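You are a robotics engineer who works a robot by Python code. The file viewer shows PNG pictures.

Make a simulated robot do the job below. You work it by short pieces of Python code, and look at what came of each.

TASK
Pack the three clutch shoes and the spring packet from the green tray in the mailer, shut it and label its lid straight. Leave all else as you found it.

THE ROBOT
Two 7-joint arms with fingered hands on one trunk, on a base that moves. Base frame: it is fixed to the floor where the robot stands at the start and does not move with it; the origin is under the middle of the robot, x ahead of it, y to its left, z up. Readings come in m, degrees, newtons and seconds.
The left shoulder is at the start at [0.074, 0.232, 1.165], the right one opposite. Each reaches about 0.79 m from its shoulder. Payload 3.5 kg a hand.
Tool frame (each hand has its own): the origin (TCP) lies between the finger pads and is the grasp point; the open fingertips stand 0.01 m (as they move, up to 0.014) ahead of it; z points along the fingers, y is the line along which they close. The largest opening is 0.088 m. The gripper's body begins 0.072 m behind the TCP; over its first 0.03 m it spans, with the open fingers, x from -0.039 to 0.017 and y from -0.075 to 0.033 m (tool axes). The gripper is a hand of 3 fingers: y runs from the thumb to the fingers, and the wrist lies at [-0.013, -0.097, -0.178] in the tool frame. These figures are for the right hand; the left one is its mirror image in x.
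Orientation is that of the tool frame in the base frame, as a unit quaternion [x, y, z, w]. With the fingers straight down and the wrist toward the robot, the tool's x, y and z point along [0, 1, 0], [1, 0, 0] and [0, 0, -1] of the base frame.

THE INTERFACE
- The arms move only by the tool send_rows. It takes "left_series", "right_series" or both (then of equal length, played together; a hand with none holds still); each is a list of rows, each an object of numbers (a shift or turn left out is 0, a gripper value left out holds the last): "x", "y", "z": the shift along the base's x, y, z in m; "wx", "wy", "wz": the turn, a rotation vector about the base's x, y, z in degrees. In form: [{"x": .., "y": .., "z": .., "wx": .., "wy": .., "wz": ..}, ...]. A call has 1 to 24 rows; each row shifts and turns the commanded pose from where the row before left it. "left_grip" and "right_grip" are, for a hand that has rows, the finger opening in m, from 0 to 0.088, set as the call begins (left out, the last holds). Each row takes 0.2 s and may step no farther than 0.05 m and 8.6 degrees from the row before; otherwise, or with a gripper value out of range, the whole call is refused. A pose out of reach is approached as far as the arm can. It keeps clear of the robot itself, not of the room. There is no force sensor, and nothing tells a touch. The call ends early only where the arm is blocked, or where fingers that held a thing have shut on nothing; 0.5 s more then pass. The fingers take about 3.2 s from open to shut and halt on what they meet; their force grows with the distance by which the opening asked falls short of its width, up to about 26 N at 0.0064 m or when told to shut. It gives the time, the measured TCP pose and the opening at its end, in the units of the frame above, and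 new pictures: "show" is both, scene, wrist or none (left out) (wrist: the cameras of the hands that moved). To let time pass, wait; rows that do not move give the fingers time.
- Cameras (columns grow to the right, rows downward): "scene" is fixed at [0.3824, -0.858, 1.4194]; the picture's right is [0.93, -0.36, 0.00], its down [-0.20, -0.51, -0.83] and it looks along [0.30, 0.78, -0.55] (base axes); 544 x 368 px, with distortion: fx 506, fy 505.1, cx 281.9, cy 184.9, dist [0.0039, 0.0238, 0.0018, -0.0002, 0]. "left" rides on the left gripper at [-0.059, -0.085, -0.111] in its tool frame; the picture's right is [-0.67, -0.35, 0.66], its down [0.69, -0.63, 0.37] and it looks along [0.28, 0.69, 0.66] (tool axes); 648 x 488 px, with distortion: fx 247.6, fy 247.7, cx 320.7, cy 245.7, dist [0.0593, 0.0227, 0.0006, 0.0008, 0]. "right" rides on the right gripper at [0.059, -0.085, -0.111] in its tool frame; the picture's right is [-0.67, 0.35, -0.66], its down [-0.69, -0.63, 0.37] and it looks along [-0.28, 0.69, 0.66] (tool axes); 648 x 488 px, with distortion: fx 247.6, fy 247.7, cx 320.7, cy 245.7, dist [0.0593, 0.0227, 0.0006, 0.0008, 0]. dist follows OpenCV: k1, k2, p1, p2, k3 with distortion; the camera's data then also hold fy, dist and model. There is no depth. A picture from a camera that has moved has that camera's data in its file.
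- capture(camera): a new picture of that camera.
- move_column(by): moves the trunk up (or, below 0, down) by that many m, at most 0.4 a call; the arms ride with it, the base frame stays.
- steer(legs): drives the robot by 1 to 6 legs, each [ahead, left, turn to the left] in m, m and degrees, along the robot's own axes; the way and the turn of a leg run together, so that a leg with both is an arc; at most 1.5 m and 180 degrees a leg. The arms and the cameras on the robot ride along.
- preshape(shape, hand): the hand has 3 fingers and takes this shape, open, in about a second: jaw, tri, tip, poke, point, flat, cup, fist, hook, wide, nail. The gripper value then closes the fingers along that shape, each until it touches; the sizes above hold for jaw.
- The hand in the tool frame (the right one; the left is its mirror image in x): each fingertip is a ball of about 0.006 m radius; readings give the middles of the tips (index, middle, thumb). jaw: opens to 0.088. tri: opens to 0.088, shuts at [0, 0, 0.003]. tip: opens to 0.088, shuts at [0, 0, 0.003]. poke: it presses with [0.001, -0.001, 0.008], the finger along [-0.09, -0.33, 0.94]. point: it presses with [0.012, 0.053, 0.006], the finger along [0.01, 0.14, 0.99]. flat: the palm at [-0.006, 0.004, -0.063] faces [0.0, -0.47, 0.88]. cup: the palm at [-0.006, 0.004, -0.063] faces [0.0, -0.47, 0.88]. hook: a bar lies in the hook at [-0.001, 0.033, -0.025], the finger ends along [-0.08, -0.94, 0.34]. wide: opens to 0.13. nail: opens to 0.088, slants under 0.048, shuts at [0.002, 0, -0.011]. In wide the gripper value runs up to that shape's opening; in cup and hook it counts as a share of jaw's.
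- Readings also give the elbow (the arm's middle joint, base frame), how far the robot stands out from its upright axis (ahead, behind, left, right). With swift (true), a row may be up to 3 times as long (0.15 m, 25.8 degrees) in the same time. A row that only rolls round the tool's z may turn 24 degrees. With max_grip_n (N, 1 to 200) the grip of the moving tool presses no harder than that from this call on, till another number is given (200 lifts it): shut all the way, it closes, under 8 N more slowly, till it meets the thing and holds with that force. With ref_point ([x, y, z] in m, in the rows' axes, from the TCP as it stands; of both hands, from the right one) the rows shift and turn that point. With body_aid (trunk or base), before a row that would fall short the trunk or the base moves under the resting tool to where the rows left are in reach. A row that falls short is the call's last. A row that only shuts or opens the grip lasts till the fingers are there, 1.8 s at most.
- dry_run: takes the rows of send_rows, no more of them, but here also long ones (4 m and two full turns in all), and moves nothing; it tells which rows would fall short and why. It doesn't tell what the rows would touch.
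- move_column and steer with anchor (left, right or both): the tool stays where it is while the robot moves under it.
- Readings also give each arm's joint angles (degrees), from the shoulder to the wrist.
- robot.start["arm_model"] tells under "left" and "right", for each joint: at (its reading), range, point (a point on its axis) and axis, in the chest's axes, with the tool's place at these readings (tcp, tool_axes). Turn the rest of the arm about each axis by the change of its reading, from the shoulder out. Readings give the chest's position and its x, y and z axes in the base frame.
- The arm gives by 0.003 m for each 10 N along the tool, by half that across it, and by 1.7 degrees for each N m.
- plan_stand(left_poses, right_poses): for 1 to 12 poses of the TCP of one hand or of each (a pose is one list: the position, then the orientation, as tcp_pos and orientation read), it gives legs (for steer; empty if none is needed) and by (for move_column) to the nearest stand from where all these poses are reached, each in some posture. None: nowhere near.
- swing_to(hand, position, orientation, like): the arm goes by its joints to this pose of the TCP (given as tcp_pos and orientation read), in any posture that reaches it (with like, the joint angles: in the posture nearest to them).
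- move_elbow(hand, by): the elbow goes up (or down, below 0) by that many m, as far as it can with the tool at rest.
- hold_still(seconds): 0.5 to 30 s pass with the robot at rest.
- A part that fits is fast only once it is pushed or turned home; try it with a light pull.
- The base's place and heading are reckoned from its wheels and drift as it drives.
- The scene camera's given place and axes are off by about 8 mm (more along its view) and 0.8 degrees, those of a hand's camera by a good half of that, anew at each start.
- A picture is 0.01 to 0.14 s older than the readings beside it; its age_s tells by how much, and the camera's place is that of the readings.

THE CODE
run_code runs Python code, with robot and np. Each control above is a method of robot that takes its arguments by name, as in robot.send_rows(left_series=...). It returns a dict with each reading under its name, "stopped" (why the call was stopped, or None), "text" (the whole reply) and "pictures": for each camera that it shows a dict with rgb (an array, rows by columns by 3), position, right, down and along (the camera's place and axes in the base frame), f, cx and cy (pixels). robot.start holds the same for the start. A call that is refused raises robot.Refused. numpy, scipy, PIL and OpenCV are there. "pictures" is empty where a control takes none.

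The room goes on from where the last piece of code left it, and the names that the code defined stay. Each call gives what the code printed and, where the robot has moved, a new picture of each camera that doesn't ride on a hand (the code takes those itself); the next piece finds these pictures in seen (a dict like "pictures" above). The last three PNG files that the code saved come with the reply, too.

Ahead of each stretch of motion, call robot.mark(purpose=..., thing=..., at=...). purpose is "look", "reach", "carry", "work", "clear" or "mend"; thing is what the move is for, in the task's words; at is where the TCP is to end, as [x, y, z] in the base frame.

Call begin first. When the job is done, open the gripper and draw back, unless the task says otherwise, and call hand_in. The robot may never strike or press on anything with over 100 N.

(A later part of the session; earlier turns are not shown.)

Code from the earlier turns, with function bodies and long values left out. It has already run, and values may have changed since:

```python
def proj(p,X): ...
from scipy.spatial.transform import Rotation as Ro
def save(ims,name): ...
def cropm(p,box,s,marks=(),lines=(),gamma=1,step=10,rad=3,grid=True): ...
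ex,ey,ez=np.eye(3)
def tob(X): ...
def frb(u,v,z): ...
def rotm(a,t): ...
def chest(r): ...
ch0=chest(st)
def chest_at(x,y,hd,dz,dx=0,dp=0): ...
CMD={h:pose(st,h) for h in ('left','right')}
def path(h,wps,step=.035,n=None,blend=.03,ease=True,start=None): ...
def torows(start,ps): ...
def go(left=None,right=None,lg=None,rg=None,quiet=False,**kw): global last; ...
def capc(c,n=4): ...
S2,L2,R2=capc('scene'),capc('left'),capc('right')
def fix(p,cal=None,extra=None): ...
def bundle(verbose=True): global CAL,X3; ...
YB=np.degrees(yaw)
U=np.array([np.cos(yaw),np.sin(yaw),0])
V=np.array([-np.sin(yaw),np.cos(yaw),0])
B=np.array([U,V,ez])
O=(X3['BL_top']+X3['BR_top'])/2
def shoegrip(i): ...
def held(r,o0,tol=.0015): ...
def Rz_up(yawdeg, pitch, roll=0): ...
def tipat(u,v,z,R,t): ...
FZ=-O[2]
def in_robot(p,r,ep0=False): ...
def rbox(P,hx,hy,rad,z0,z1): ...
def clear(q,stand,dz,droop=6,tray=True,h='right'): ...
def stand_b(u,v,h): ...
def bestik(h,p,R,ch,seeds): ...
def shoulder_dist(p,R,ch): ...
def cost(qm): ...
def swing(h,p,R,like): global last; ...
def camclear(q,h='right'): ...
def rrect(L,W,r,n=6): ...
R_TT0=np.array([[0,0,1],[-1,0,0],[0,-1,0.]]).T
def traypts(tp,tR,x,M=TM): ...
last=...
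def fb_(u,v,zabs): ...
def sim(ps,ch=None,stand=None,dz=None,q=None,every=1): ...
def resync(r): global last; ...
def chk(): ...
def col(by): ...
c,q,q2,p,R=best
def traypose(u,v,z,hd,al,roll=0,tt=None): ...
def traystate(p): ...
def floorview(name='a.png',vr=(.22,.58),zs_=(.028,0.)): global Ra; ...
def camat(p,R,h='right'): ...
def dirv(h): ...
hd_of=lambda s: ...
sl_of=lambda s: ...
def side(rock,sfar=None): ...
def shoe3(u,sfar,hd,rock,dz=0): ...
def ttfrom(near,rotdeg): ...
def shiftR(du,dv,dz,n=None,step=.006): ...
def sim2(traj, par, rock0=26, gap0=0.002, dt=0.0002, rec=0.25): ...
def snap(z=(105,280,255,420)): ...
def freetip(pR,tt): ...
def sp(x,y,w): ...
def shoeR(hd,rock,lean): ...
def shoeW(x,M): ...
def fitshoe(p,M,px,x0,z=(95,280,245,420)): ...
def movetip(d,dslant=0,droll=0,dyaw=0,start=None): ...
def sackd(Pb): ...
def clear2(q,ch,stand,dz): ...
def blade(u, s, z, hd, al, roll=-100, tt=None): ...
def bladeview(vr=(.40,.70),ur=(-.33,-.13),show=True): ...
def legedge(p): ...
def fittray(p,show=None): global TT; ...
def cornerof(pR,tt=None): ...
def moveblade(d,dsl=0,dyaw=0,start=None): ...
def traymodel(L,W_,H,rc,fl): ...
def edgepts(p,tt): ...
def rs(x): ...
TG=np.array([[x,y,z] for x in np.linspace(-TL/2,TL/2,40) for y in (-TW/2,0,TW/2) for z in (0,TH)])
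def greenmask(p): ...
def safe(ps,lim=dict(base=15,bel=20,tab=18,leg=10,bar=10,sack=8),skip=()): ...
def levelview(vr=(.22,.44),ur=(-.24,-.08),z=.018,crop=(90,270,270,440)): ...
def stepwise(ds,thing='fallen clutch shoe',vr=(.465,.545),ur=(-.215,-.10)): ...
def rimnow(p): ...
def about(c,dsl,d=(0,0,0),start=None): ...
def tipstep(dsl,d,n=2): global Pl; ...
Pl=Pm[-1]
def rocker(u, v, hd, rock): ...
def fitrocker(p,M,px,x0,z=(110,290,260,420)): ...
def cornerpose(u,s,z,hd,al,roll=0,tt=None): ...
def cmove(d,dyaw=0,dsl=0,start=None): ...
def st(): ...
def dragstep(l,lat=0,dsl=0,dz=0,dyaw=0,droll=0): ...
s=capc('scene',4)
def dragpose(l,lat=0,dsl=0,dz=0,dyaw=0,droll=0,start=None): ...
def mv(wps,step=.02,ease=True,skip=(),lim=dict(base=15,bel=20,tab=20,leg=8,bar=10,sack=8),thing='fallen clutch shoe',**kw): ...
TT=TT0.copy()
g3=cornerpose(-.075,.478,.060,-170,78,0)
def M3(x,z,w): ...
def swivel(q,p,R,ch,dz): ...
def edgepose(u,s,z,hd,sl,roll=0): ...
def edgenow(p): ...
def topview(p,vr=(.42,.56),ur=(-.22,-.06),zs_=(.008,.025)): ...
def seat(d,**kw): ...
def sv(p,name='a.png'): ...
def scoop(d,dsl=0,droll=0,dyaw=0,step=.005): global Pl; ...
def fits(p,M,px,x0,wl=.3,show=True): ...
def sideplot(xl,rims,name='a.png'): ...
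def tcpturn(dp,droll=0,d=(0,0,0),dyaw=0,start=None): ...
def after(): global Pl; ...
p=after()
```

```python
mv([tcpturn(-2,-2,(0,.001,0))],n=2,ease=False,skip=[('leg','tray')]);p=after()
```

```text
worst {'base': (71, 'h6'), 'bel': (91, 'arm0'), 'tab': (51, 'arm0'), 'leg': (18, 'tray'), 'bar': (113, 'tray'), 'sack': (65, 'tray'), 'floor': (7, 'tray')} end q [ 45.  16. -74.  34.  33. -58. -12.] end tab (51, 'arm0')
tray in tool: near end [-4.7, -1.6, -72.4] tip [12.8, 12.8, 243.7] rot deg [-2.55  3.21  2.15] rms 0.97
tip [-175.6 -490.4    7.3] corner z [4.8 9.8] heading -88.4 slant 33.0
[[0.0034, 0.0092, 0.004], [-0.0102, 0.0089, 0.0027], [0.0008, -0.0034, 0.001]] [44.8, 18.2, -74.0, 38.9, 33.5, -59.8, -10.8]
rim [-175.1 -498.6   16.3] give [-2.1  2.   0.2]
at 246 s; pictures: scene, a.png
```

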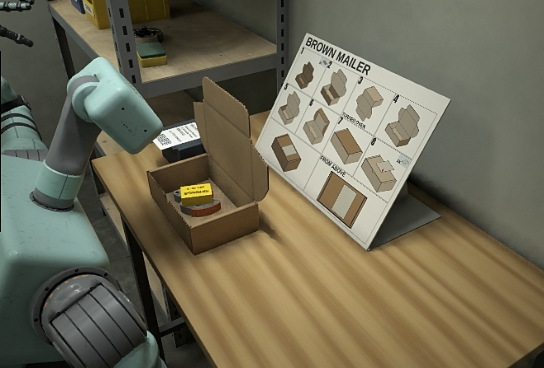

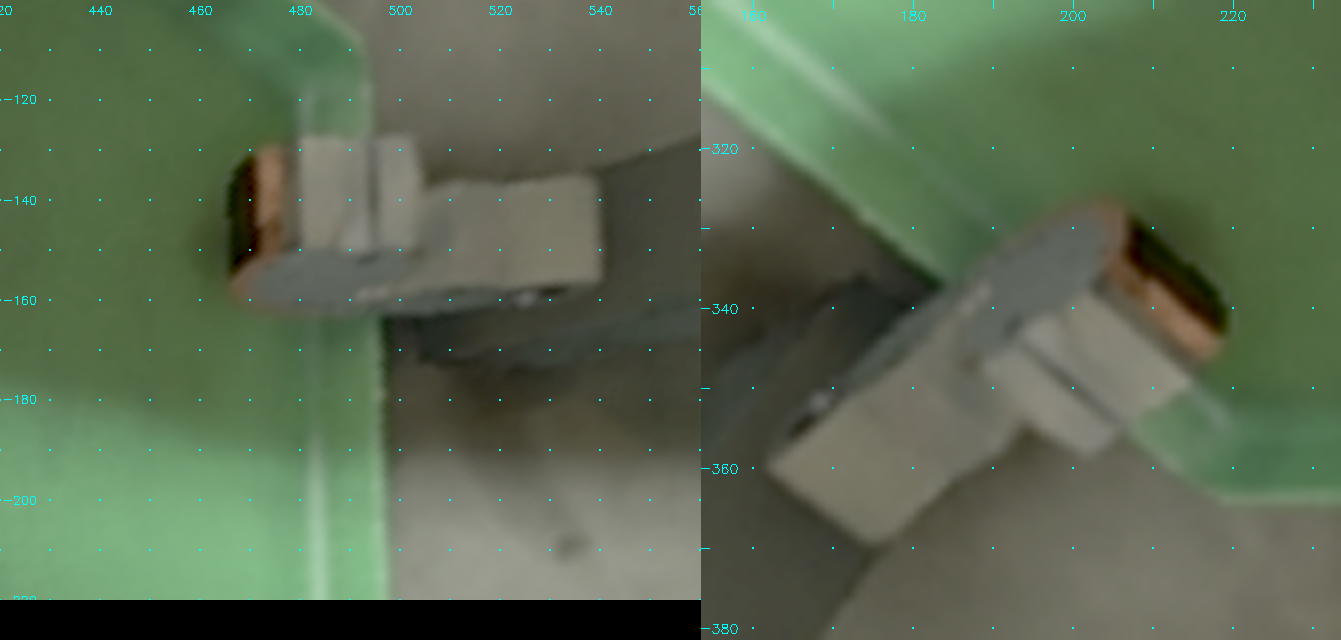

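```python
mv([tcpturn(-3,0,(0,.007,.003))],n=3,ease=False,skip=[('leg','tray')]);p=after()
```

```text
worst {'base': (63, 'h6'), 'bel': (79, 'arm0'), 'tab': (51, 'arm0'), 'leg': (21, 'tray'), 'bar': (106, 'tray'), 'sack': (61, 'tray'), 'floor': (11, 'tray')} end q [ 46.  12. -73.  29.  32. -60. -11.] end tab (51, 'arm0')
tray in tool: near end [-5.8, -1.6, -71.8] tip [17.8, 13.3, 244.0] rot deg [-2.53  4.37  4.63] rms 1.02
tip [-181.6 -490.8   20.5] corner z [19.6 21.3] heading -90.8 slant 29.9
[[0.0034, 0.0092, 0.004], [-0.0102, 0.0089, 0.0027], [0.0008, -0.0034, 0.001]] [45.8, 14.3, -73.9, 33.8, 33.1, -62.3, -9.4]
rim [-181.6 -498.5   29.9] give [-3.   2.  -0.8]
at 247 s; pictures: scene, a.png
```

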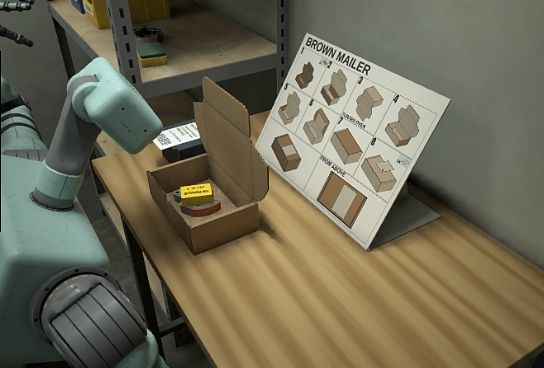

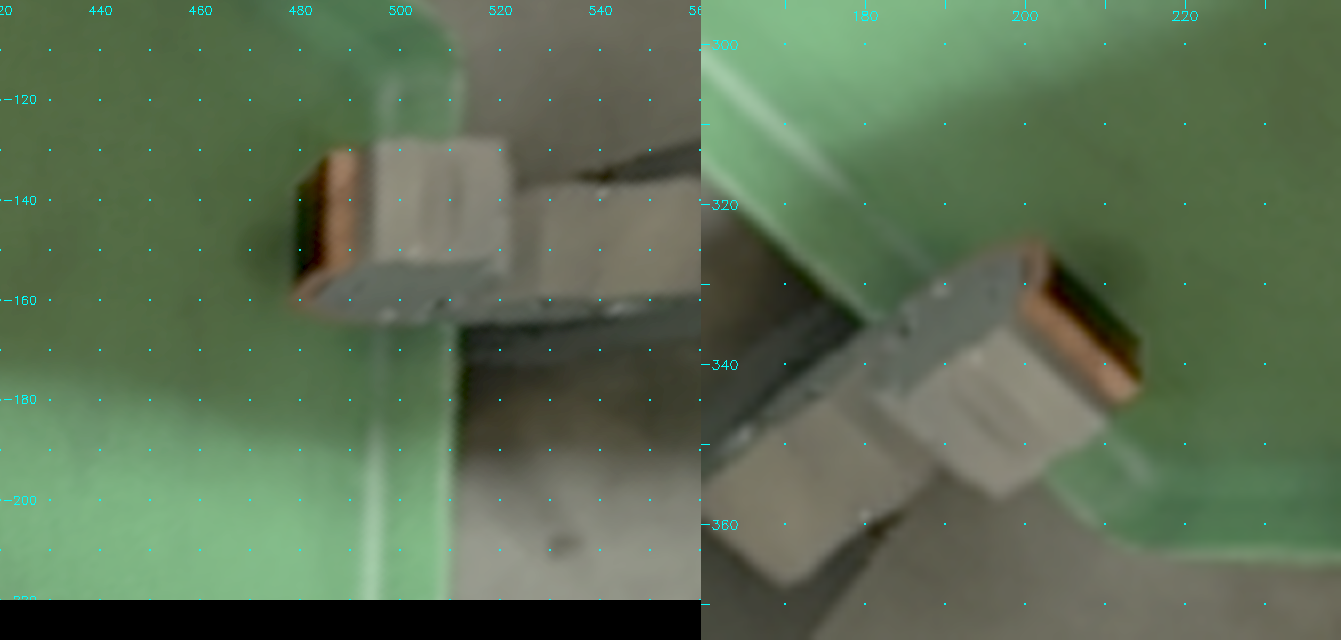

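```python
g=movetip([0,.012,.05],-8,0,0)
mv([g],n=7,skip=[('leg','tray')]);p=capc('right',10);fittray(p);traystate(p);print(last['right_fingertips'],last['right_joint angles'])
save(cropm(p,(110,260,260,400),7,(),(),gamma=.6,step=10),'a.png')
```

```text
worst {'base': (46, 'h6'), 'bel': (46, 'arm0'), 'tab': (49, 'arm0'), 'leg': (24, 'tray'), 'bar': (65, 'tray'), 'sack': (45, 'tray'), 'floor': (27, 'tray')} end q [ 49.   1. -72.  15.  30. -66.  -8.] end tab (49, 'arm0')
tray in tool: near end [-6.4, -2.3, -72.3] tip [20.5, 14.4, 243.2] rot deg [-2.71  5.05  7.26] rms 0.71
tip [-183.1 -479.7   73.1] corner z [74.8 71.4] heading -92.5 slant 21.2
[[0.0037, 0.0099, 0.0048], [-0.0102, 0.0089, 0.0027], [0.0008, -0.0034, 0.001]] [49.0, 2.4, -73.6, 18.6, 32.1, -68.8, -5.9]
at 249 s; pictures: scene, a.png
```

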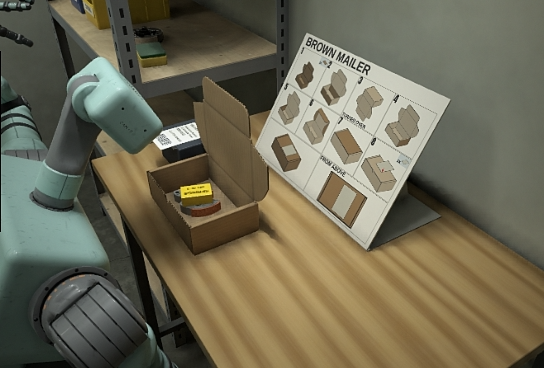

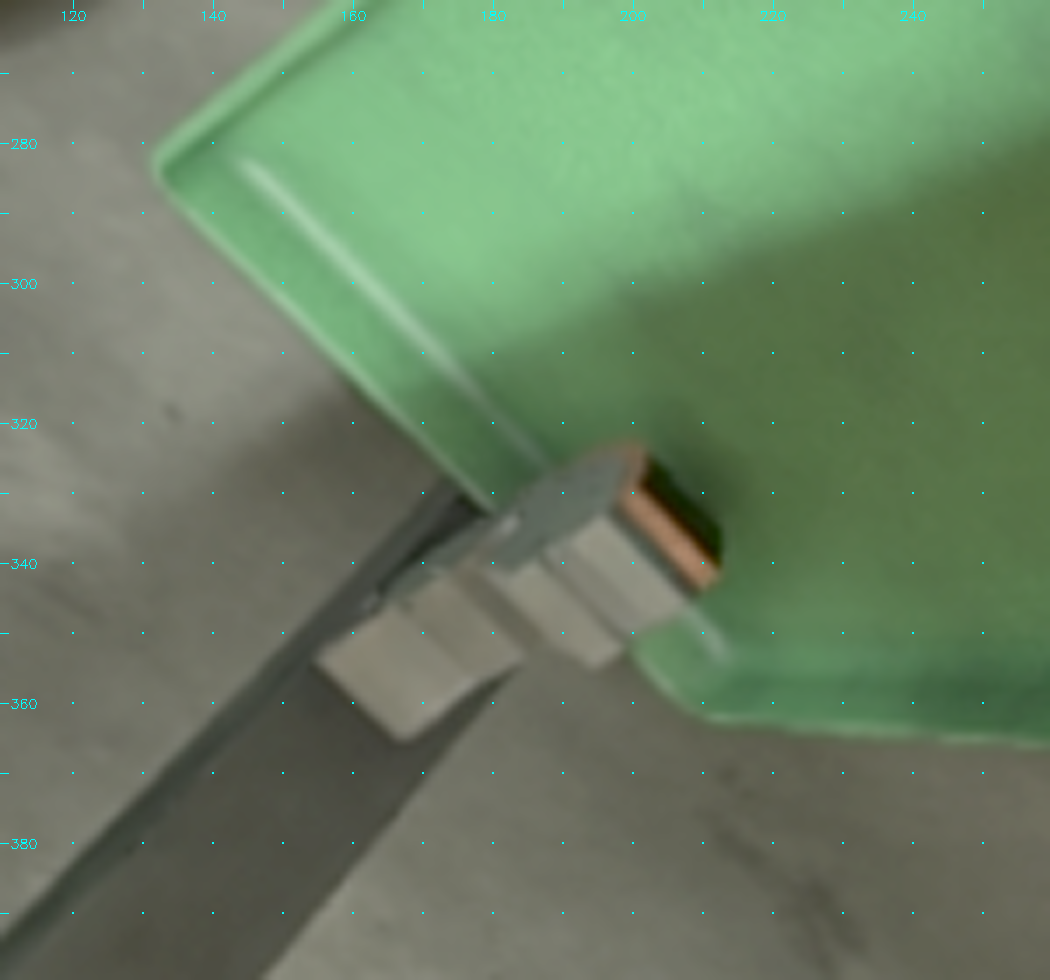

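```python
def standb(u,v,hd=YB): return np.r_[frb(u,v,0)[:2],hd]
def relpose(stand,a,r,z,hd,sl,roll=0):
    p_,R_=traypose(0,0,0,hd,sl,roll);b=tob(np.r_[stand[:2],0]);return fb_(b[0]+a,b[1]-r,z),R_
S0=np.array(last['robot x, y, heading']);print(tob(np.r_[S0[:2],0]))
g1=relpose(S0,.335,.25,.30,-73,15,-4)
ps=path('right',[g1],step=.02);q=sim(ps,every=2)
ch=chest(last)
print('drive')
S1=standb(-.71,.17,S0[2])
for f in (.25,.5,.75,1):
    S=S0+(S1-S0)*f;print(clear2(q,(ch[0]+np.r_[(S-S0)[:2],0],ch[1]),S,ch[0][2]-1.146))
print('chest0',ch0[0],robot.start['chest position'])
chU=chest_at(S1[0],S1[1],S1[2],0)
g2=relpose(S1,.335,.25,.524,-73,15,-4);w=[relpose(S1,.335,.28,.74,-72,15,-4),relpose(S1,.335,.42,.93,-70,15,-4)]
q2=sim(path('right',w,step=.035,start=g2),ch=chU,stand=S1,q=q,every=2)
S2=standb(-.59,0,YB);chV=chest_at(*S2,0)
g3=relpose(S2,.335,.42,.93,-70,15,-4);w=[relpose(S2,.365,.423,.90,-20,12,-4),relpose(S2,.365,.423,.84,0,5,-2),relpose(S2,.365,.423,.807,0,0,0)]
q3=sim(path('right',w,step=.035,start=g3),ch=chV,stand=S2,q=q2,every=2)
s0=robot.start['pictures'];print(s0.keys())
s=dict(s0['scene']);s['cam']='scene'
save(cropm(s,(0,0,544,368),2,proj(fix(s),np.array([fb_(-.5,.76,z) for z in (0,.3,.6,.9)]+[fb_(-.35,.62,z) for z in (0,.3,.6,.9)])),(),gamma=.7,step=50),'a.png')
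save([np.array(s0[k]['rgb']) for k in ('left','right') if k in s0],'b.png')
```

```text
[-0.50793301 -0.00474937 -0.80427821]
0 [-0.18 -0.26  0.17] [ 47.   9. -73.  32.  32. -78.  -3.] 0.0 base 48(tray) bel 68(arm0) tab 51(arm0) leg 34(tray) bar 52(tray) sack 46(tray) floor 85(tray)
2 [-0.17 -0.26  0.21] [ 43.  17. -71.  55.  34. -96.   0.] 0.0 base 46(tray) bel 79(h6) tab 56(arm0) leg 32(tray) bar 35(tray) sack 63(tray) floor 133(tray)
4 [-0.17 -0.26  0.25] [  40.   22.  -69.   70.   36. -110.    1.] 0.0 base 58(tray) bel 76(arm2) tab 61(arm0) leg 35(tray) bar 34(tray) sack 82(tray) floor 177(tray)
6 [-0.17 -0.25  0.29] [  37.   26.  -67.   82.   37. -122.    0.] 0.0 base 80(h2) bel 65(arm2) tab 67(arm0) leg 19(tray) bar 37(tray) sack 64(arm0) floor 221(tray)
7 [-0.17 -0.25  0.3 ] [  36.   27.  -66.   85.   38. -125.   -0.] 0.0 base 84(h2) bel 62(arm2) tab 68(arm0) leg 18(tray) bar 32(tray) sack 60(arm0) floor 231(tray)
drive
base 84(h2) bel 62(arm2) tab 118(arm0) leg 79(tray) bar 84(tray) sack 62(arm0) floor 231(tray)
base 84(h2) bel 62(arm2) tab 168(arm0) leg 132(tray) bar 142(tray) sack 36(tray) floor 231(tray)
base 84(h2) bel 62(arm2) tab 218(arm0) leg 191(tray) bar 198(tray) sack 10(tray) floor 231(tray)
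base 84(h2) bel 62(arm2) tab 267(arm0) leg 246(tray) bar 256(tray) sack 7(tray) floor 231(tray)
chest0 [ 0.0155 -0.002   1.1462] [0.0155, -0.002, 1.1462]
Traceback (most recent call last):
  File "code195", line 15, in <module>
    q2=sim(path('right',w,step=.035,start=g2),ch=chU,stand=S1,q=q,every=2)
  File "code66", line 21, in sim
    ch=ch or chest(last);stand=stand or last['robot x, y, heading'];q=np.array(last['right_joint angles'] if q is None else q,float)
                               ^^^^^^^^^^^^^^^^^^^^^^^^^^^^^^^^^^^^
ValueError: The truth value of an array with more than one element is ambiguous. Use a.any() or a.all()
at 249 s; pictures: none, as the robot has not moved
```

```python
g1=relpose(S0,.345,.225,.29,-72,16,-4)
ps=path('right',[g1],step=.02);q=sim(ps,every=2);print(robot.dry_run(right_series=torows(CMD['right'],ps))['text'])
print('drive')
S1=standb(-.72,.18,S0[2])
for f in (.25,.5,.75,1):
    S=S0+(S1-S0)*f;print(clear2(q,(ch[0]+np.r_[(S-S0)[:2],0],ch[1]),S,ch[0][2]-1.146))
chU=chest_at(S1[0],S1[1],S1[2],0)
g2=relpose(S1,.345,.225,.514,-72,16,-4);w=[relpose(S1,.345,.28,.74,-72,15,-4),relpose(S1,.345,.42,.93,-70,15,-4)]
q2=sim([g2]+path('right',w,step=.035,start=g2),ch=chU,stand=list(S1),q=q,every=2)
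S2=standb(-.59,0,YB);chV=chest_at(*S2,0)
g3=relpose(S2,.345,.42,.93,-70,15,-4);w=[relpose(S2,.365,.423,.90,-20,12,-4),relpose(S2,.365,.423,.84,0,5,-2),relpose(S2,.365,.423,.807,0,0,0)]
q3=sim(path('right',w,step=.035,start=g3),ch=chV,stand=list(S2),q=q2,every=2)
s0=robot.start['pictures'];print(s0.keys())
s=dict(s0['scene']);s['cam']='scene'
save(cropm(s,(0,0,544,368),2,proj(fix(s),np.array([fb_(-.5,.76,z) for z in (0,.3,.6,.9)]+[fb_(-.35,.62,z) for z in (0,.3,.6,.9)])),(),gamma=.7,step=50),'a.png')
save([np.array(s0[k]['rgb']) for k in ('left','right') if k in s0],'b.png')
```

```text
0 [-0.17 -0.25  0.17] [ 47.   8. -73.  31.  32. -77.  -3.] 0.0 base 47(tray) bel 66(arm0) tab 51(arm0) leg 36(tray) bar 55(tray) sack 48(tray) floor 84(tray)
2 [-0.17 -0.25  0.21] [ 44.  16. -71.  52.  34. -95.  -0.] 0.0 base 45(tray) bel 78(h6) tab 55(arm0) leg 42(tray) bar 43(tray) sack 71(tray) floor 128(tray)
4 [-0.17 -0.24  0.25] [  41.   20.  -69.   66.   35. -108.   -0.] 0.0 base 51(tray) bel 75(h6) tab 59(arm0) leg 43(tray) bar 51(tray) sack 94(tray) floor 168(tray)
6 [-0.16 -0.23  0.28] [  39.   22.  -68.   77.   37. -120.   -1.] 0.0 base 75(h2) bel 66(arm2) tab 63(arm0) leg 43(tray) bar 47(tray) sack 82(arm0) floor 208(tray)
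7 [-0.16 -0.23  0.29] [  38.   22.  -67.   79.   37. -122.   -2.] 0.0 base 78(h2) bel 64(arm2) tab 64(arm0) leg 44(tray) bar 46(tray) sack 79(arm0) floor 217(tray)
every row is in reach
right fingertips at the last pose, as now bent (base frame): [[0.465, -0.292, 0.281], [0.475, -0.283, 0.28], [0.47, -0.288, 0.293]]
drive
base 78(h2) bel 64(arm2) tab 116(arm0) leg 98(tray) bar 112(tray) sack 83(arm0) floor 217(tray)
base 78(h2) bel 64(arm2) tab 168(arm0) leg 161(tray) bar 168(tray) sack 55(tray) floor 217(tray)
base 78(h2) bel 64(arm2) tab 220(arm0) leg 220(tray) bar 231(tray) sack 33(tray) floor 217(tray)
base 78(h2) bel 64(arm2) tab 272(arm0) leg 282(tray) bar 290(tray) sack 39(tray) floor 217(tray)
0 [-0.37 -0.05  0.51] [ 36.   3. -81.  33.  39. -87. -20.] 0.0 base 265(h2) bel 24(arm0) tab 194(arm3) leg 282(tray) bar 345(tray) sack 60(tray) floor 441(tray)
2 [-0.37 -0.06  0.57] [  34.   16.  -75.   62.   44. -108.  -13.] 0.0 base 315(h2) bel 56(arm2) tab 171(arm3) leg 270(tray) bar 365(tray) sack 62(tray) floor 493(tray)
4 [-0.37 -0.07  0.63] [  30.   25.  -68.   84.   51. -128.   -7.] 0.0 base 380(h2) bel 64(arm2) tab 155(arm3) leg 254(tray) bar 401(tray) sack 70(tray) floor 559(tray)
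6 [-0.37 -0.09  0.7 ] [  25.   30.  -57.  100.   61. -148.   -2.] 0.0 base 444(h2) bel 66(arm2) tab 114(tray) leg 239(tray) bar 443(tray) sack 103(tray) floor 625(tray)
8 [-0.37 -0.11  0.76] [  11.   21.  -35.  113.   51. -162.  -18.] 0.0 base 507(h2) bel 52(arm2) tab 73(tray) leg 216(tray) bar 485(tray) sack 141(tray) floor 688(tray)
10 [-0.37 -0.15  0.81] [   6.   15.  -20.  123.   40. -161.  -40.] 0.0 base 565(h2) bel 56(arm2) tab 37(tray) leg 180(tray) bar 520(tray) sack 164(tray) floor 742(tray)
12 [-0.37 -0.19  0.86] [   6.    8.   -7.  131.   34. -161.  -60.] 0.0 base 561(arm0) bel 57(arm1) tab 26(tray) leg 145(tray) bar 559(tray) sack 204(tray) floor 794(tray)
14 [-0.37 -0.23  0.92] [  12.    2.    7.  137.   29. -161.  -81.] 0.0 base 559(arm0) bel 44(arm0) tab 51(tray) leg 124(tray) bar 603(tray) sack 251(tray) floor 797(arm0)
15 [-0.37 -0.24  0.93] [  15.    1.   11.  138.   28. -161.  -86.] 0.0 base 561(arm0) bel 39(arm0) tab 62(tray) leg 123(tray) bar 614(tray) sack 262(tray) floor 799(arm0)
0 [-0.24 -0.42  0.93] [  12.    3.   10.  140.   30. -158.  -89.] 0.0 base 560(arm0) bel 48(arm0) tab 68(tray) leg 79(tray) bar 602(tray) sack 245(arm0) floor 798(arm0)
2 [-0.24 -0.42  0.92] [   4.   30.    1.  142.   64. -162.  -63.] 0.006 base 619(arm0) bel 160(arm0) tab 51(tray) leg 73(tray) bar 592(tray) sack 227(arm0) floor 833(arm0)
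4 [-0.23 -0.42  0.91] [  -4.   45.    0.  142.   53. -129.  -81.] 0.015 base 681(h2) bel 196(arm2) tab 37(tray) leg 73(tray) bar 581(tray) sack 266(arm0) floor 841(tray)
6 [-0.23 -0.42  0.9 ] [-15.  66.   0. 142.  46. -96. -90.] 0.013 base 677(h2) bel 208(arm3) tab 34(tray) leg 70(tray) bar 580(tray) sack 298(h2) floor 838(tray)
8 [-0.23 -0.42  0.88] [-28.  77.   1. 140.  31. -69. -96.] 0.0 base 662(h2) bel 208(arm3) tab 32(tray) leg 66(tray) bar 581(tray) sack 279(h2) floor 836(tray)
10 [-0.22 -0.42  0.85] [ -32.   74.   -3.  131.   10.  -42. -106.] 0.0 base 628(h2) bel 216(arm3) tab 14(tray) leg 47(tray) bar 563(tray) sack 238(h2) floor 813(h3)
12 [-0.22 -0.42  0.81] [ -30.   63.   -8.  122.   -7.  -28. -108.] 0.0 base 586(h2) bel 214(arm3) tab 1(tray) leg 33(tray) bar 530(h3) sack 197(h2) floor 767(h2)
dict_keys(['scene', 'right', 'left'])
at 249 s; pictures: scene, a.png, b.png
```

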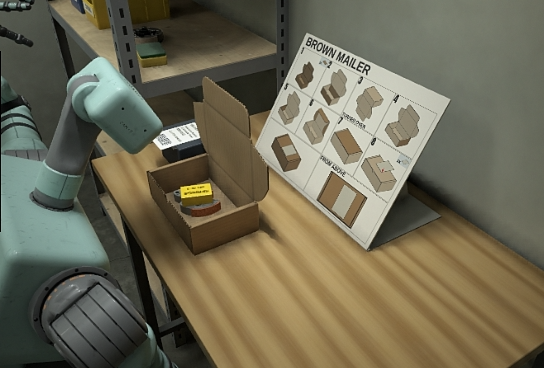

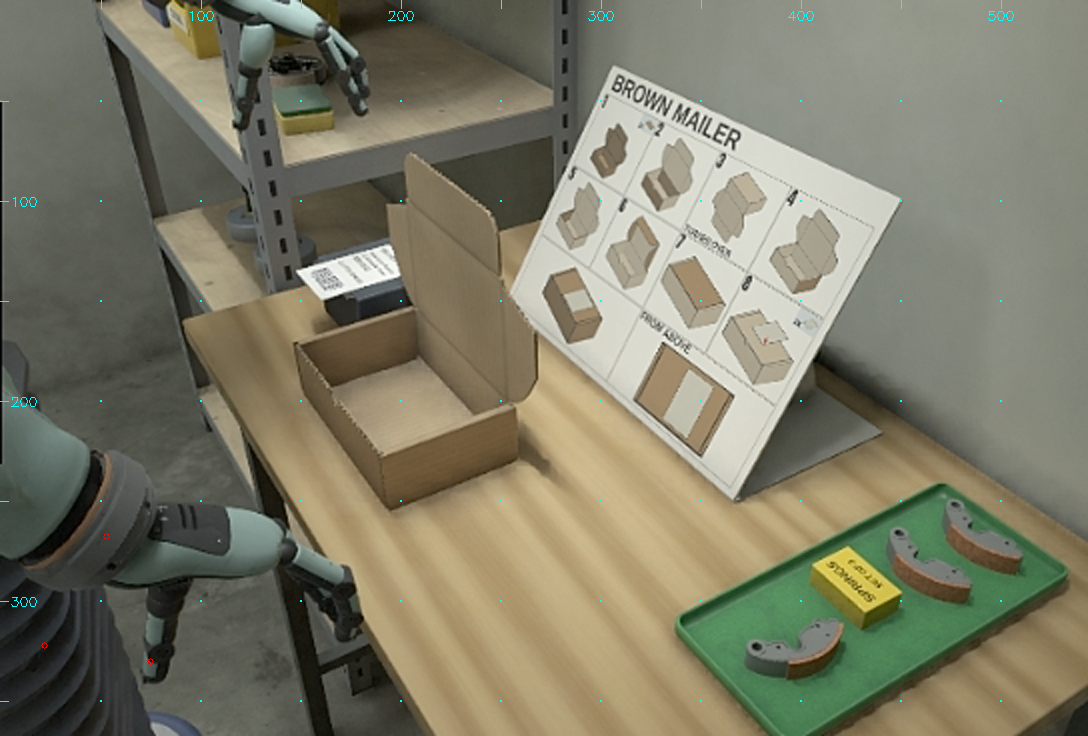

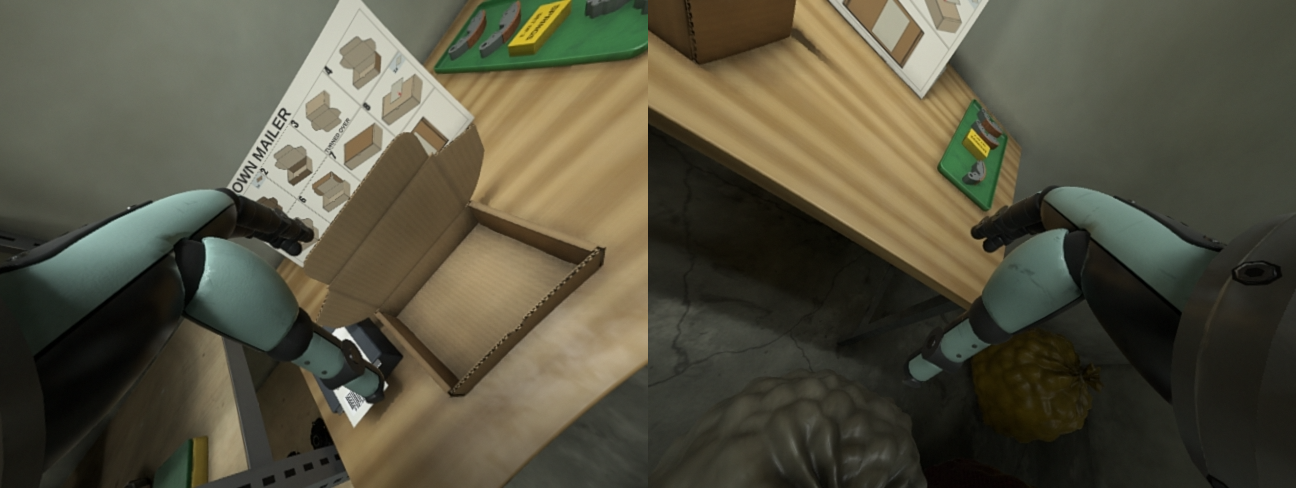

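```python
def tv(name='a.png'):
    global Pl
    Pl=capc('right',8);fittray(Pl);traystate(Pl);print(last['right_fingertips'],last['right_joint angles']);print(clear2(np.array(last['right_joint angles']),chest(last),last['robot x, y, heading'],chest(last)[0][2]-1.146))
    save([np.array(Pl['rgb']),cropm(Pl,(110,260,260,400),4,(),(),gamma=.6,step=10)],name);return Pl
g1=relpose(S0,.335,.23,.315,-73,15,-4)
mv([g1],step=.017);p=tv()
```

```text
worst {'base': (43, 'tray'), 'bel': (54, 'arm2'), 'tab': (50, 'arm0'), 'leg': (36, 'tray'), 'bar': (42, 'tray'), 'sack': (45, 'tray'), 'floor': (82, 'tray')} end q [  34.   24.  -63.   87.   38. -131.    1.] end tab (73, 'arm0')
tray in tool: near end [-6.2, -1.8, -71.3] tip [21.5, 14.6, 244.0] rot deg [-2.59  5.22  8.55] rms 0.74
tip [-108.  -456.8  251.6] corner z [248.3 254.9] heading -72.6 slant 15.0
[[0.0037, 0.0099, 0.0048], [-0.0089, 0.0086, 0.0033], [0.0004, -0.0029, 0.0007]] [36.5, 25.1, -66.7, 88.5, 43.3, -133.7, 5.6]
base 89(h2) bel 56(arm2) tab 68(arm0) leg 40(tray) bar 51(tray) sack 65(arm0) floor 252(tray)
at 251 s; pictures: scene, a.png
```

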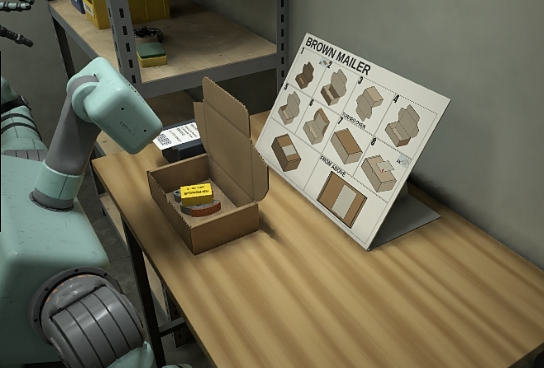

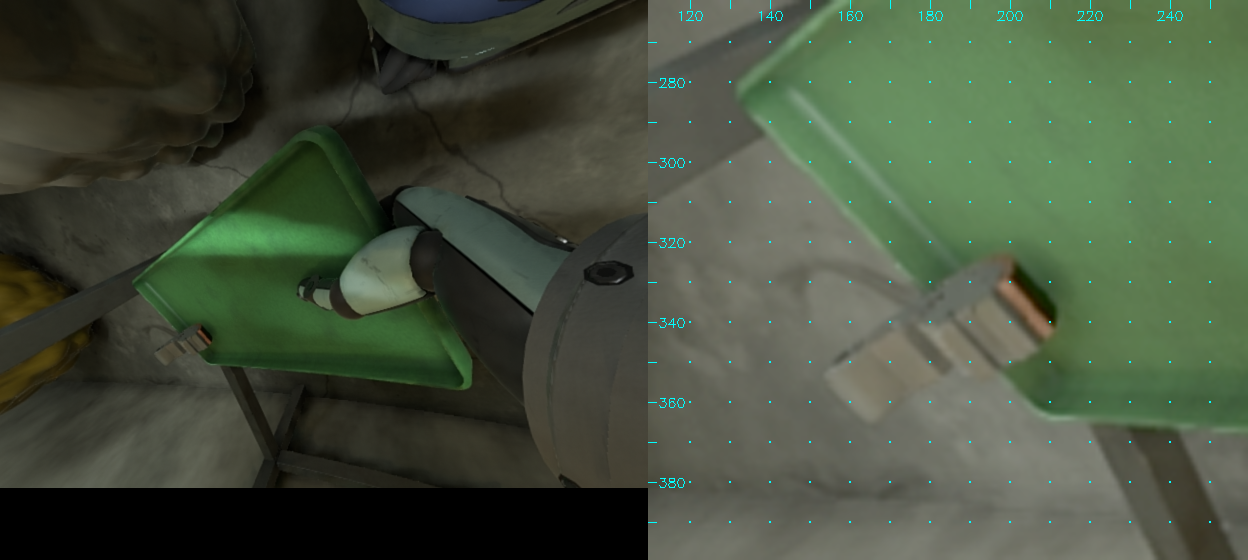

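```python
q=np.array(last['right_joint angles']);ch=chest(last);S1=standb(-.508-.205,-.005+.185,S0[2])
for f in (.25,.5,.75,.9,1):
    S=S0+(S1-S0)*f;print(clear2(q,(ch[0]+np.r_[(S-S0)[:2],0],ch[1]),S,ch[0][2]-1.146))
robot.mark(purpose='mend',thing='fallen clutch shoe',at=[float(x) for x in CMD['right'][0]+np.r_[(S1-S0)[:2],0]])
r=robot.steer(legs=[[-.205,.185,0]]);resync(r);print(r['stopped'],r['robot x, y, heading'],tob(np.r_[r['robot x, y, heading'][:2],0]))
p=tv()
```

```text
base 89(h2) bel 56(arm2) tab 118(arm0) leg 101(tray) bar 108(tray) sack 68(arm0) floor 252(tray)
base 89(h2) bel 56(arm2) tab 168(arm0) leg 158(tray) bar 167(tray) sack 41(tray) floor 252(tray)
base 89(h2) bel 56(arm2) tab 219(arm0) leg 219(tray) bar 226(tray) sack 22(tray) floor 252(tray)
base 89(h2) bel 56(arm2) tab 249(arm0) leg 253(tray) bar 261(tray) sack 24(tray) floor 252(tray)
base 89(h2) bel 56(arm2) tab 269(arm0) leg 276(tray) bar 286(tray) sack 29(tray) floor 252(tray)
None [-0.154, 0.0078, 11.5] [-0.71593391  0.18401119 -0.80427821]
tray in tool: near end [-6.2, -1.8, -70.7] tip [21.9, 13.6, 244.7] rot deg [-2.37  5.31  9.15] rms 0.71
tip [-317.  -269.9  252.3] corner z [249.7 255. ] heading -72.8 slant 14.7
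[[0.0037, 0.0099, 0.0048], [-0.0089, 0.0086, 0.0033], [0.0004, -0.0029, 0.0007]] [36.5, 25.0, -66.7, 88.3, 43.3, -133.7, 5.6]
base 86(h2) bel 52(arm2) tab 276(arm0) leg 280(tray) bar 290(tray) sack 28(tray) floor 254(tray)
at 254 s; pictures: scene, a.png
```

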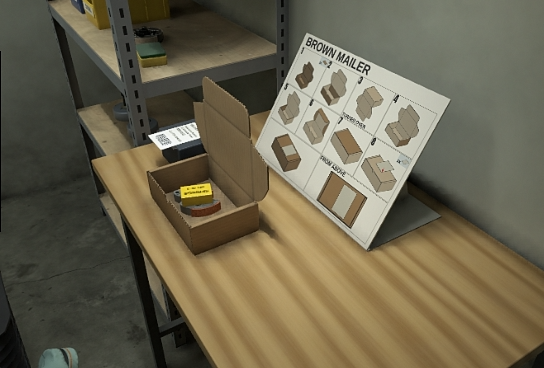

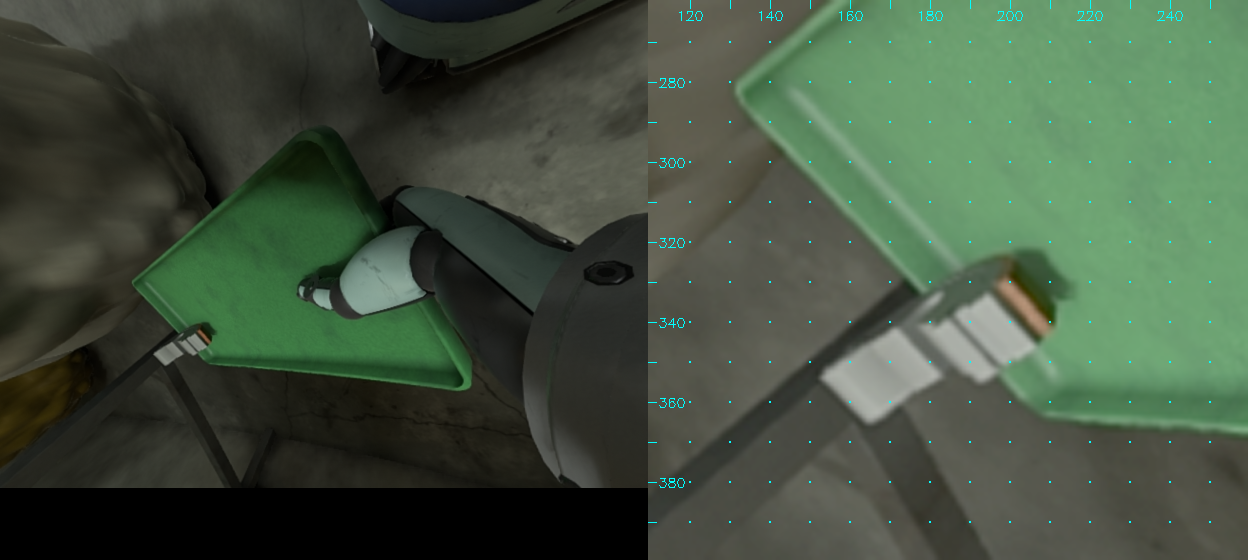

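```python
p0_,R0_=CMD['right'];cl=[]
for dz_ in np.arange(0,.41,.04):
    Pb=(traypts(p0_+ez*dz_,R0_,TT,TG)-O)@B.T;Pb[:,2]-=FZ;cl.append(round(sackd(Pb).min()*1000))
print(cl,Pb[:,0].max());assert min(cl)>12
robot.mark(purpose='mend',thing='fallen clutch shoe',at=[float(x) for x in p0_+ez*.4])
r=col(.4);print(r['stopped']);p=tv()
```

```text
[31, 31, 34, 41, 49, 57, 65, 76, 89, 113, 140] -0.25127021178399284
t 259.6 stopped None
left [0.0328 0.3496 1.5353] box [-464.9  481.8  731. ] err mm [-0.8 -0.1  0.3] deg [0. 0. 0.] open 0.0878 q [8.4, 72.3, 67.5, 134.0, 126.1, -62.5, 11.1] elbow [-0.2162, 0.5395, 1.2636]
right [ 0.2146 -0.1505  0.7154] box [-386.2  -44.5  -88.9] err mm [-1.3 -1.1  0.7] deg [0. 0. 0.] open 0.0032 q [25.4, 0.0, -59.3, 33.0, 20.1, -89.7, -29.6] elbow [0.0333, -0.1652, 1.0554]
[-0.1826, 0.0029, 1.326] [-0.745  0.185  0.522] pitch 0.6 [-0.4, 0.055]
None
tray in tool: near end [-5.9, -1.9, -70.8] tip [21.6, 13.5, 244.7] rot deg [-2.39  5.17  8.97] rms 0.71
tip [-317.5 -269.2  650.5] corner z [647.7 653.3] heading -72.6 slant 14.9
[[0.0037, 0.0099, 0.0048], [-0.0089, 0.0086, 0.0033], [0.0004, -0.0029, 0.0007]] [25.4, 0.0, -59.3, 33.0, 20.1, -89.7, -29.6]
base 459(h3) bel -7(arm1) tab 107(tray) leg 281(tray) bar 490(tray) sack 141(tray) floor 651(tray)
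at 260 s; pictures: scene, a.png
```

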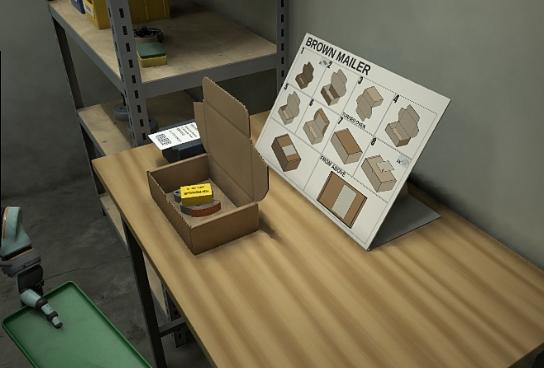

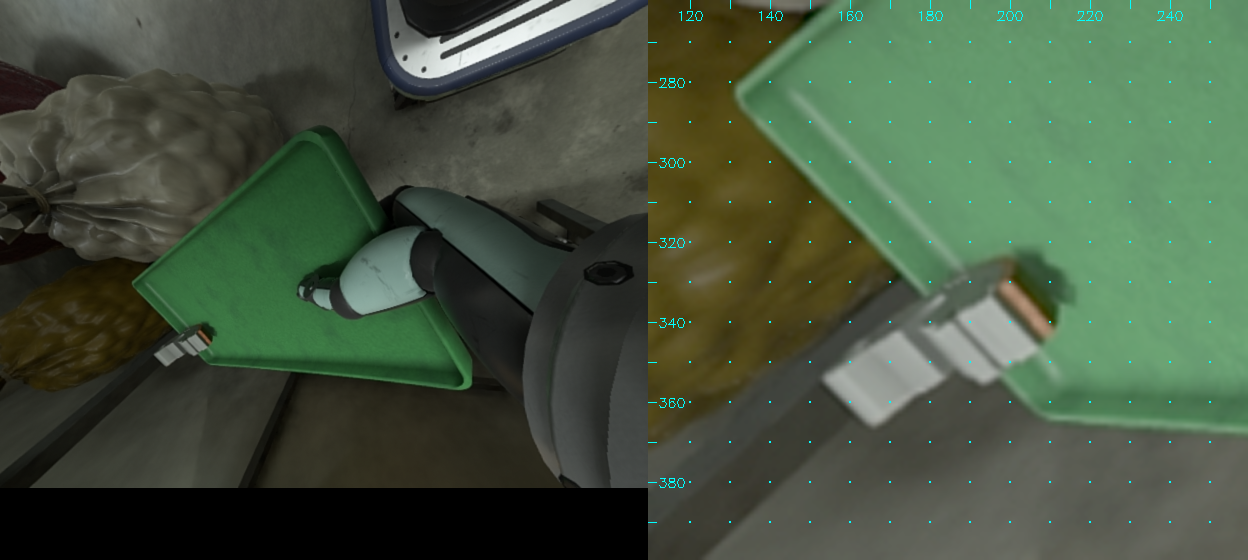

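```python
S1=np.array(last['robot x, y, heading'])
w=[relpose(S1,.325,.33,.82,-74,15,-3),relpose(S1,.325,.41,.925,-72,14,-3),relpose(S1,.36,.43,.925,-12,13,-3)]
ps=path('right',w,step=.028);print(len(ps));sim(ps,every=2);print(robot.dry_run(right_series=torows(CMD['right'],ps[:24]))['text'])
```

```text
22
0 [-0.39 -0.05  0.73] [ 24.   4. -58.  40.  21. -94. -30.] 0.0 base 469(h3) bel 7(arm1) tab 102(tray) leg 271(tray) bar 489(tray) sack 140(tray) floor 659(tray)
2 [-0.39 -0.09  0.77] [  17.   15.  -53.   64.   25. -107.  -31.] 0.0 base 511(h2) bel 35(arm2) tab 83(tray) leg 235(tray) bar 504(tray) sack 149(tray) floor 698(tray)
4 [-0.39 -0.13  0.81] [  13.   22.  -47.   79.   29. -115.  -33.] 0.0 base 555(h2) bel 58(arm2) tab 59(tray) leg 201(tray) bar 525(tray) sack 162(tray) floor 737(tray)
6 [-0.39 -0.17  0.85] [   9.   29.  -42.   91.   33. -122.  -35.] 0.0 base 601(h2) bel 80(arm2) tab 51(tray) leg 171(tray) bar 554(tray) sack 186(tray) floor 780(tray)
8 [-0.39 -0.2   0.89] [   6.   34.  -36.  101.   38. -127.  -38.] 0.0 base 650(h2) bel 102(arm2) tab 54(tray) leg 147(tray) bar 589(tray) sack 224(tray) floor 826(tray)
10 [-0.39 -0.23  0.92] [   4.   40.  -33.  108.   41. -128.  -43.] 0.0 base 686(h2) bel 117(arm3) tab 66(tray) leg 137(tray) bar 616(tray) sack 256(tray) floor 859(tray)
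12 [-0.38 -0.23  0.92] [   4.   49.  -39.  112.   37. -115.  -50.] 0.0 base 690(h2) bel 114(arm3) tab 58(tray) leg 142(tray) bar 617(tray) sack 274(tray) floor 862(tray)
14 [-0.38 -0.23  0.92] [   4.   57.  -44.  115.   32. -102.  -58.] 0.0 base 692(h2) bel 119(arm3) tab 59(tray) leg 135(tray) bar 621(tray) sack 295(tray) floor 863(tray)
16 [-0.37 -0.24  0.92] [  4.  64. -49. 116.  25. -88. -65.] 0.0 base 695(h2) bel 132(arm3) tab 59(tray) leg 122(tray) bar 621(tray) sack 318(tray) floor 863(tray)
18 [-0.36 -0.24  0.92] [  5.  70. -52. 116.  18. -73. -72.] 0.0 base 700(h2) bel 154(arm3) tab 60(tray) leg 137(tray) bar 623(tray) sack 336(tray) floor 864(tray)
20 [-0.36 -0.25  0.93] [  6.  76. -56. 114.  10. -58. -79.] 0.0 base 704(h2) bel 180(arm3) tab 61(tray) leg 167(tray) bar 630(tray) sack 347(h3) floor 865(tray)
21 [-0.36 -0.25  0.92] [  6.  77. -56. 114.   8. -54. -80.] 0.0 base 706(h2) bel 188(arm3) tab 61(tray) leg 175(tray) bar 632(tray) sack 346(h3) floor 865(tray)
every row is in reach
right fingertips at the last pose, as now bent (base frame): [[0.287, -0.35, 0.916], [0.284, -0.337, 0.916], [0.286, -0.345, 0.929]]
at 260 s; pictures: scene
```

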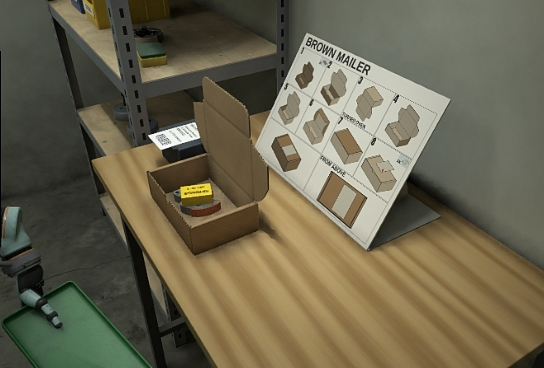

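```python
ps=path('right',w,n=24,blend=.05);safe(ps,lim=dict(base=15,bel=-10,tab=30,leg=8,bar=10,sack=8))
robot.mark(purpose='mend',thing='fallen clutch shoe',at=[float(x) for x in w[-1][0]]);go(None,ps)
p=tv();save(cropm(p,(0,0,648,488),2,(),(),step=50),'b.png')
print(X3 if not isinstance(X3,dict) else {k:(tob(v)*1000).round(1).tolist() for k,v in X3.items()})
```

```text
worst {'base': (467, 'h3'), 'bel': (5, 'arm1'), 'tab': (51, 'tray'), 'leg': (123, 'tray'), 'bar': (489, 'tray'), 'sack': (140, 'tray'), 'floor': (658, 'tray')} end q [  6.  77. -56. 114.   8. -54. -80.] end tab (61, 'tray')
t 265.0 stopped None
right [ 0.2832 -0.3453  0.9267] box [-357.7 -249.   122.4] err mm [-1.5 -3.2  1.7] deg [-0.5  0.1 -0.3] open 0.0032 q [3.9, 77.0, -54.0, 115.2, 9.0, -55.4, -81.3] elbow [-0.012, -0.5009, 1.2367]
tray in tool: near end [-5.6, -3.2, -72.5] tip [18.8, 14.9, 243.1] rot deg [-2.97  4.64  8.17] rms 0.77
tip [-127.7 -296.2  868.3] corner z [863.5 873.1] heading -10.9 slant 13.8
[[0.0037, 0.0099, 0.0048], [-0.0089, 0.0086, 0.0033], [0.0001, -0.0031, 0.0011]] [3.9, 77.0, -54.0, 115.2, 9.0, -55.4, -81.3]
base 710(h2) bel 187(arm3) tab 62(tray) leg 177(tray) bar 636(tray) sack 348(h3) floor 866(tray)
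{'FR_top': [-132.7, -106.8, 61.0], 'FL_top': [-132.7, 108.4, 60.7], 'BR_top': [0.1, -108.6, 60.9], 'BL_top': [-0.1, 108.6, 61.1], 'BL_floor': [-4.0, 101.0, 2.6], 'FR_bot': [-133.9, -109.6, 0.2], 'FL_bot': [-133.1, 109.6, -0.2], 'lidTL': [-0.9, 98.1, 186.5], 'lidTR': [-0.3, -96.2, 186.5], 'flapR_tip': [0.3, -150.0, 166.2], 'label_FL': [-84.3, 235.5, 71.6], 'label_FR': [-83.3, 158.4, 71.1], 'card_BR': [134.4, -267.4, 1.1], 'BR_bot': [0.0, -109.9, -0.0], 'c_frameBR': [137.2, -258.6, 8.5], 'c_frameR': [181.1, -257.4, 83.3], 'c_frameTR': [268.6, -258.1, 234.3], 'c_topBR': [140.2, -213.1, 11.3], 'c_topTR': [173.6, -213.2, 70.4], 'c_8corner': [192.7, -224.6, 103.4], 'c_x48': [226.8, -157.7, 161.0], 'c_x37': [224.5, -56.4, 159.6], 'pk_BL': [161.0, -378.4, 22.4], 'pk_FL': [120.5, -377.7, 21.9], 'pk_BR': [160.0, -438.8, 21.7], 'pk_FR': [119.1, -438.0, 21.9], 'pk_FLb': [122.0, -378.9, 0.7], 'sh3_hole': [278.8, -390.8, 19.6], 'sh2_hole': [210.4, -388.9, 19.8], 'sh1_hole': [28.0, -416.8, 19.8], 'sh1_s': [81.2, -425.8, 19.3], 'sh2_s': [214.4, -443.7, 19.5], 'sh3_s': [277.2, -445.4, 19.4], 'label_BL': [31.1, 236.6, 71.9], 'label_BR': [31.9, 159.1, 71.6], 'disp_FLb': [-52.1, 256.0, 1.1], 'disp_BLt': [55.9, 256.8, 69.6]}
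at 265 s; pictures: scene, a.png, b.png
```

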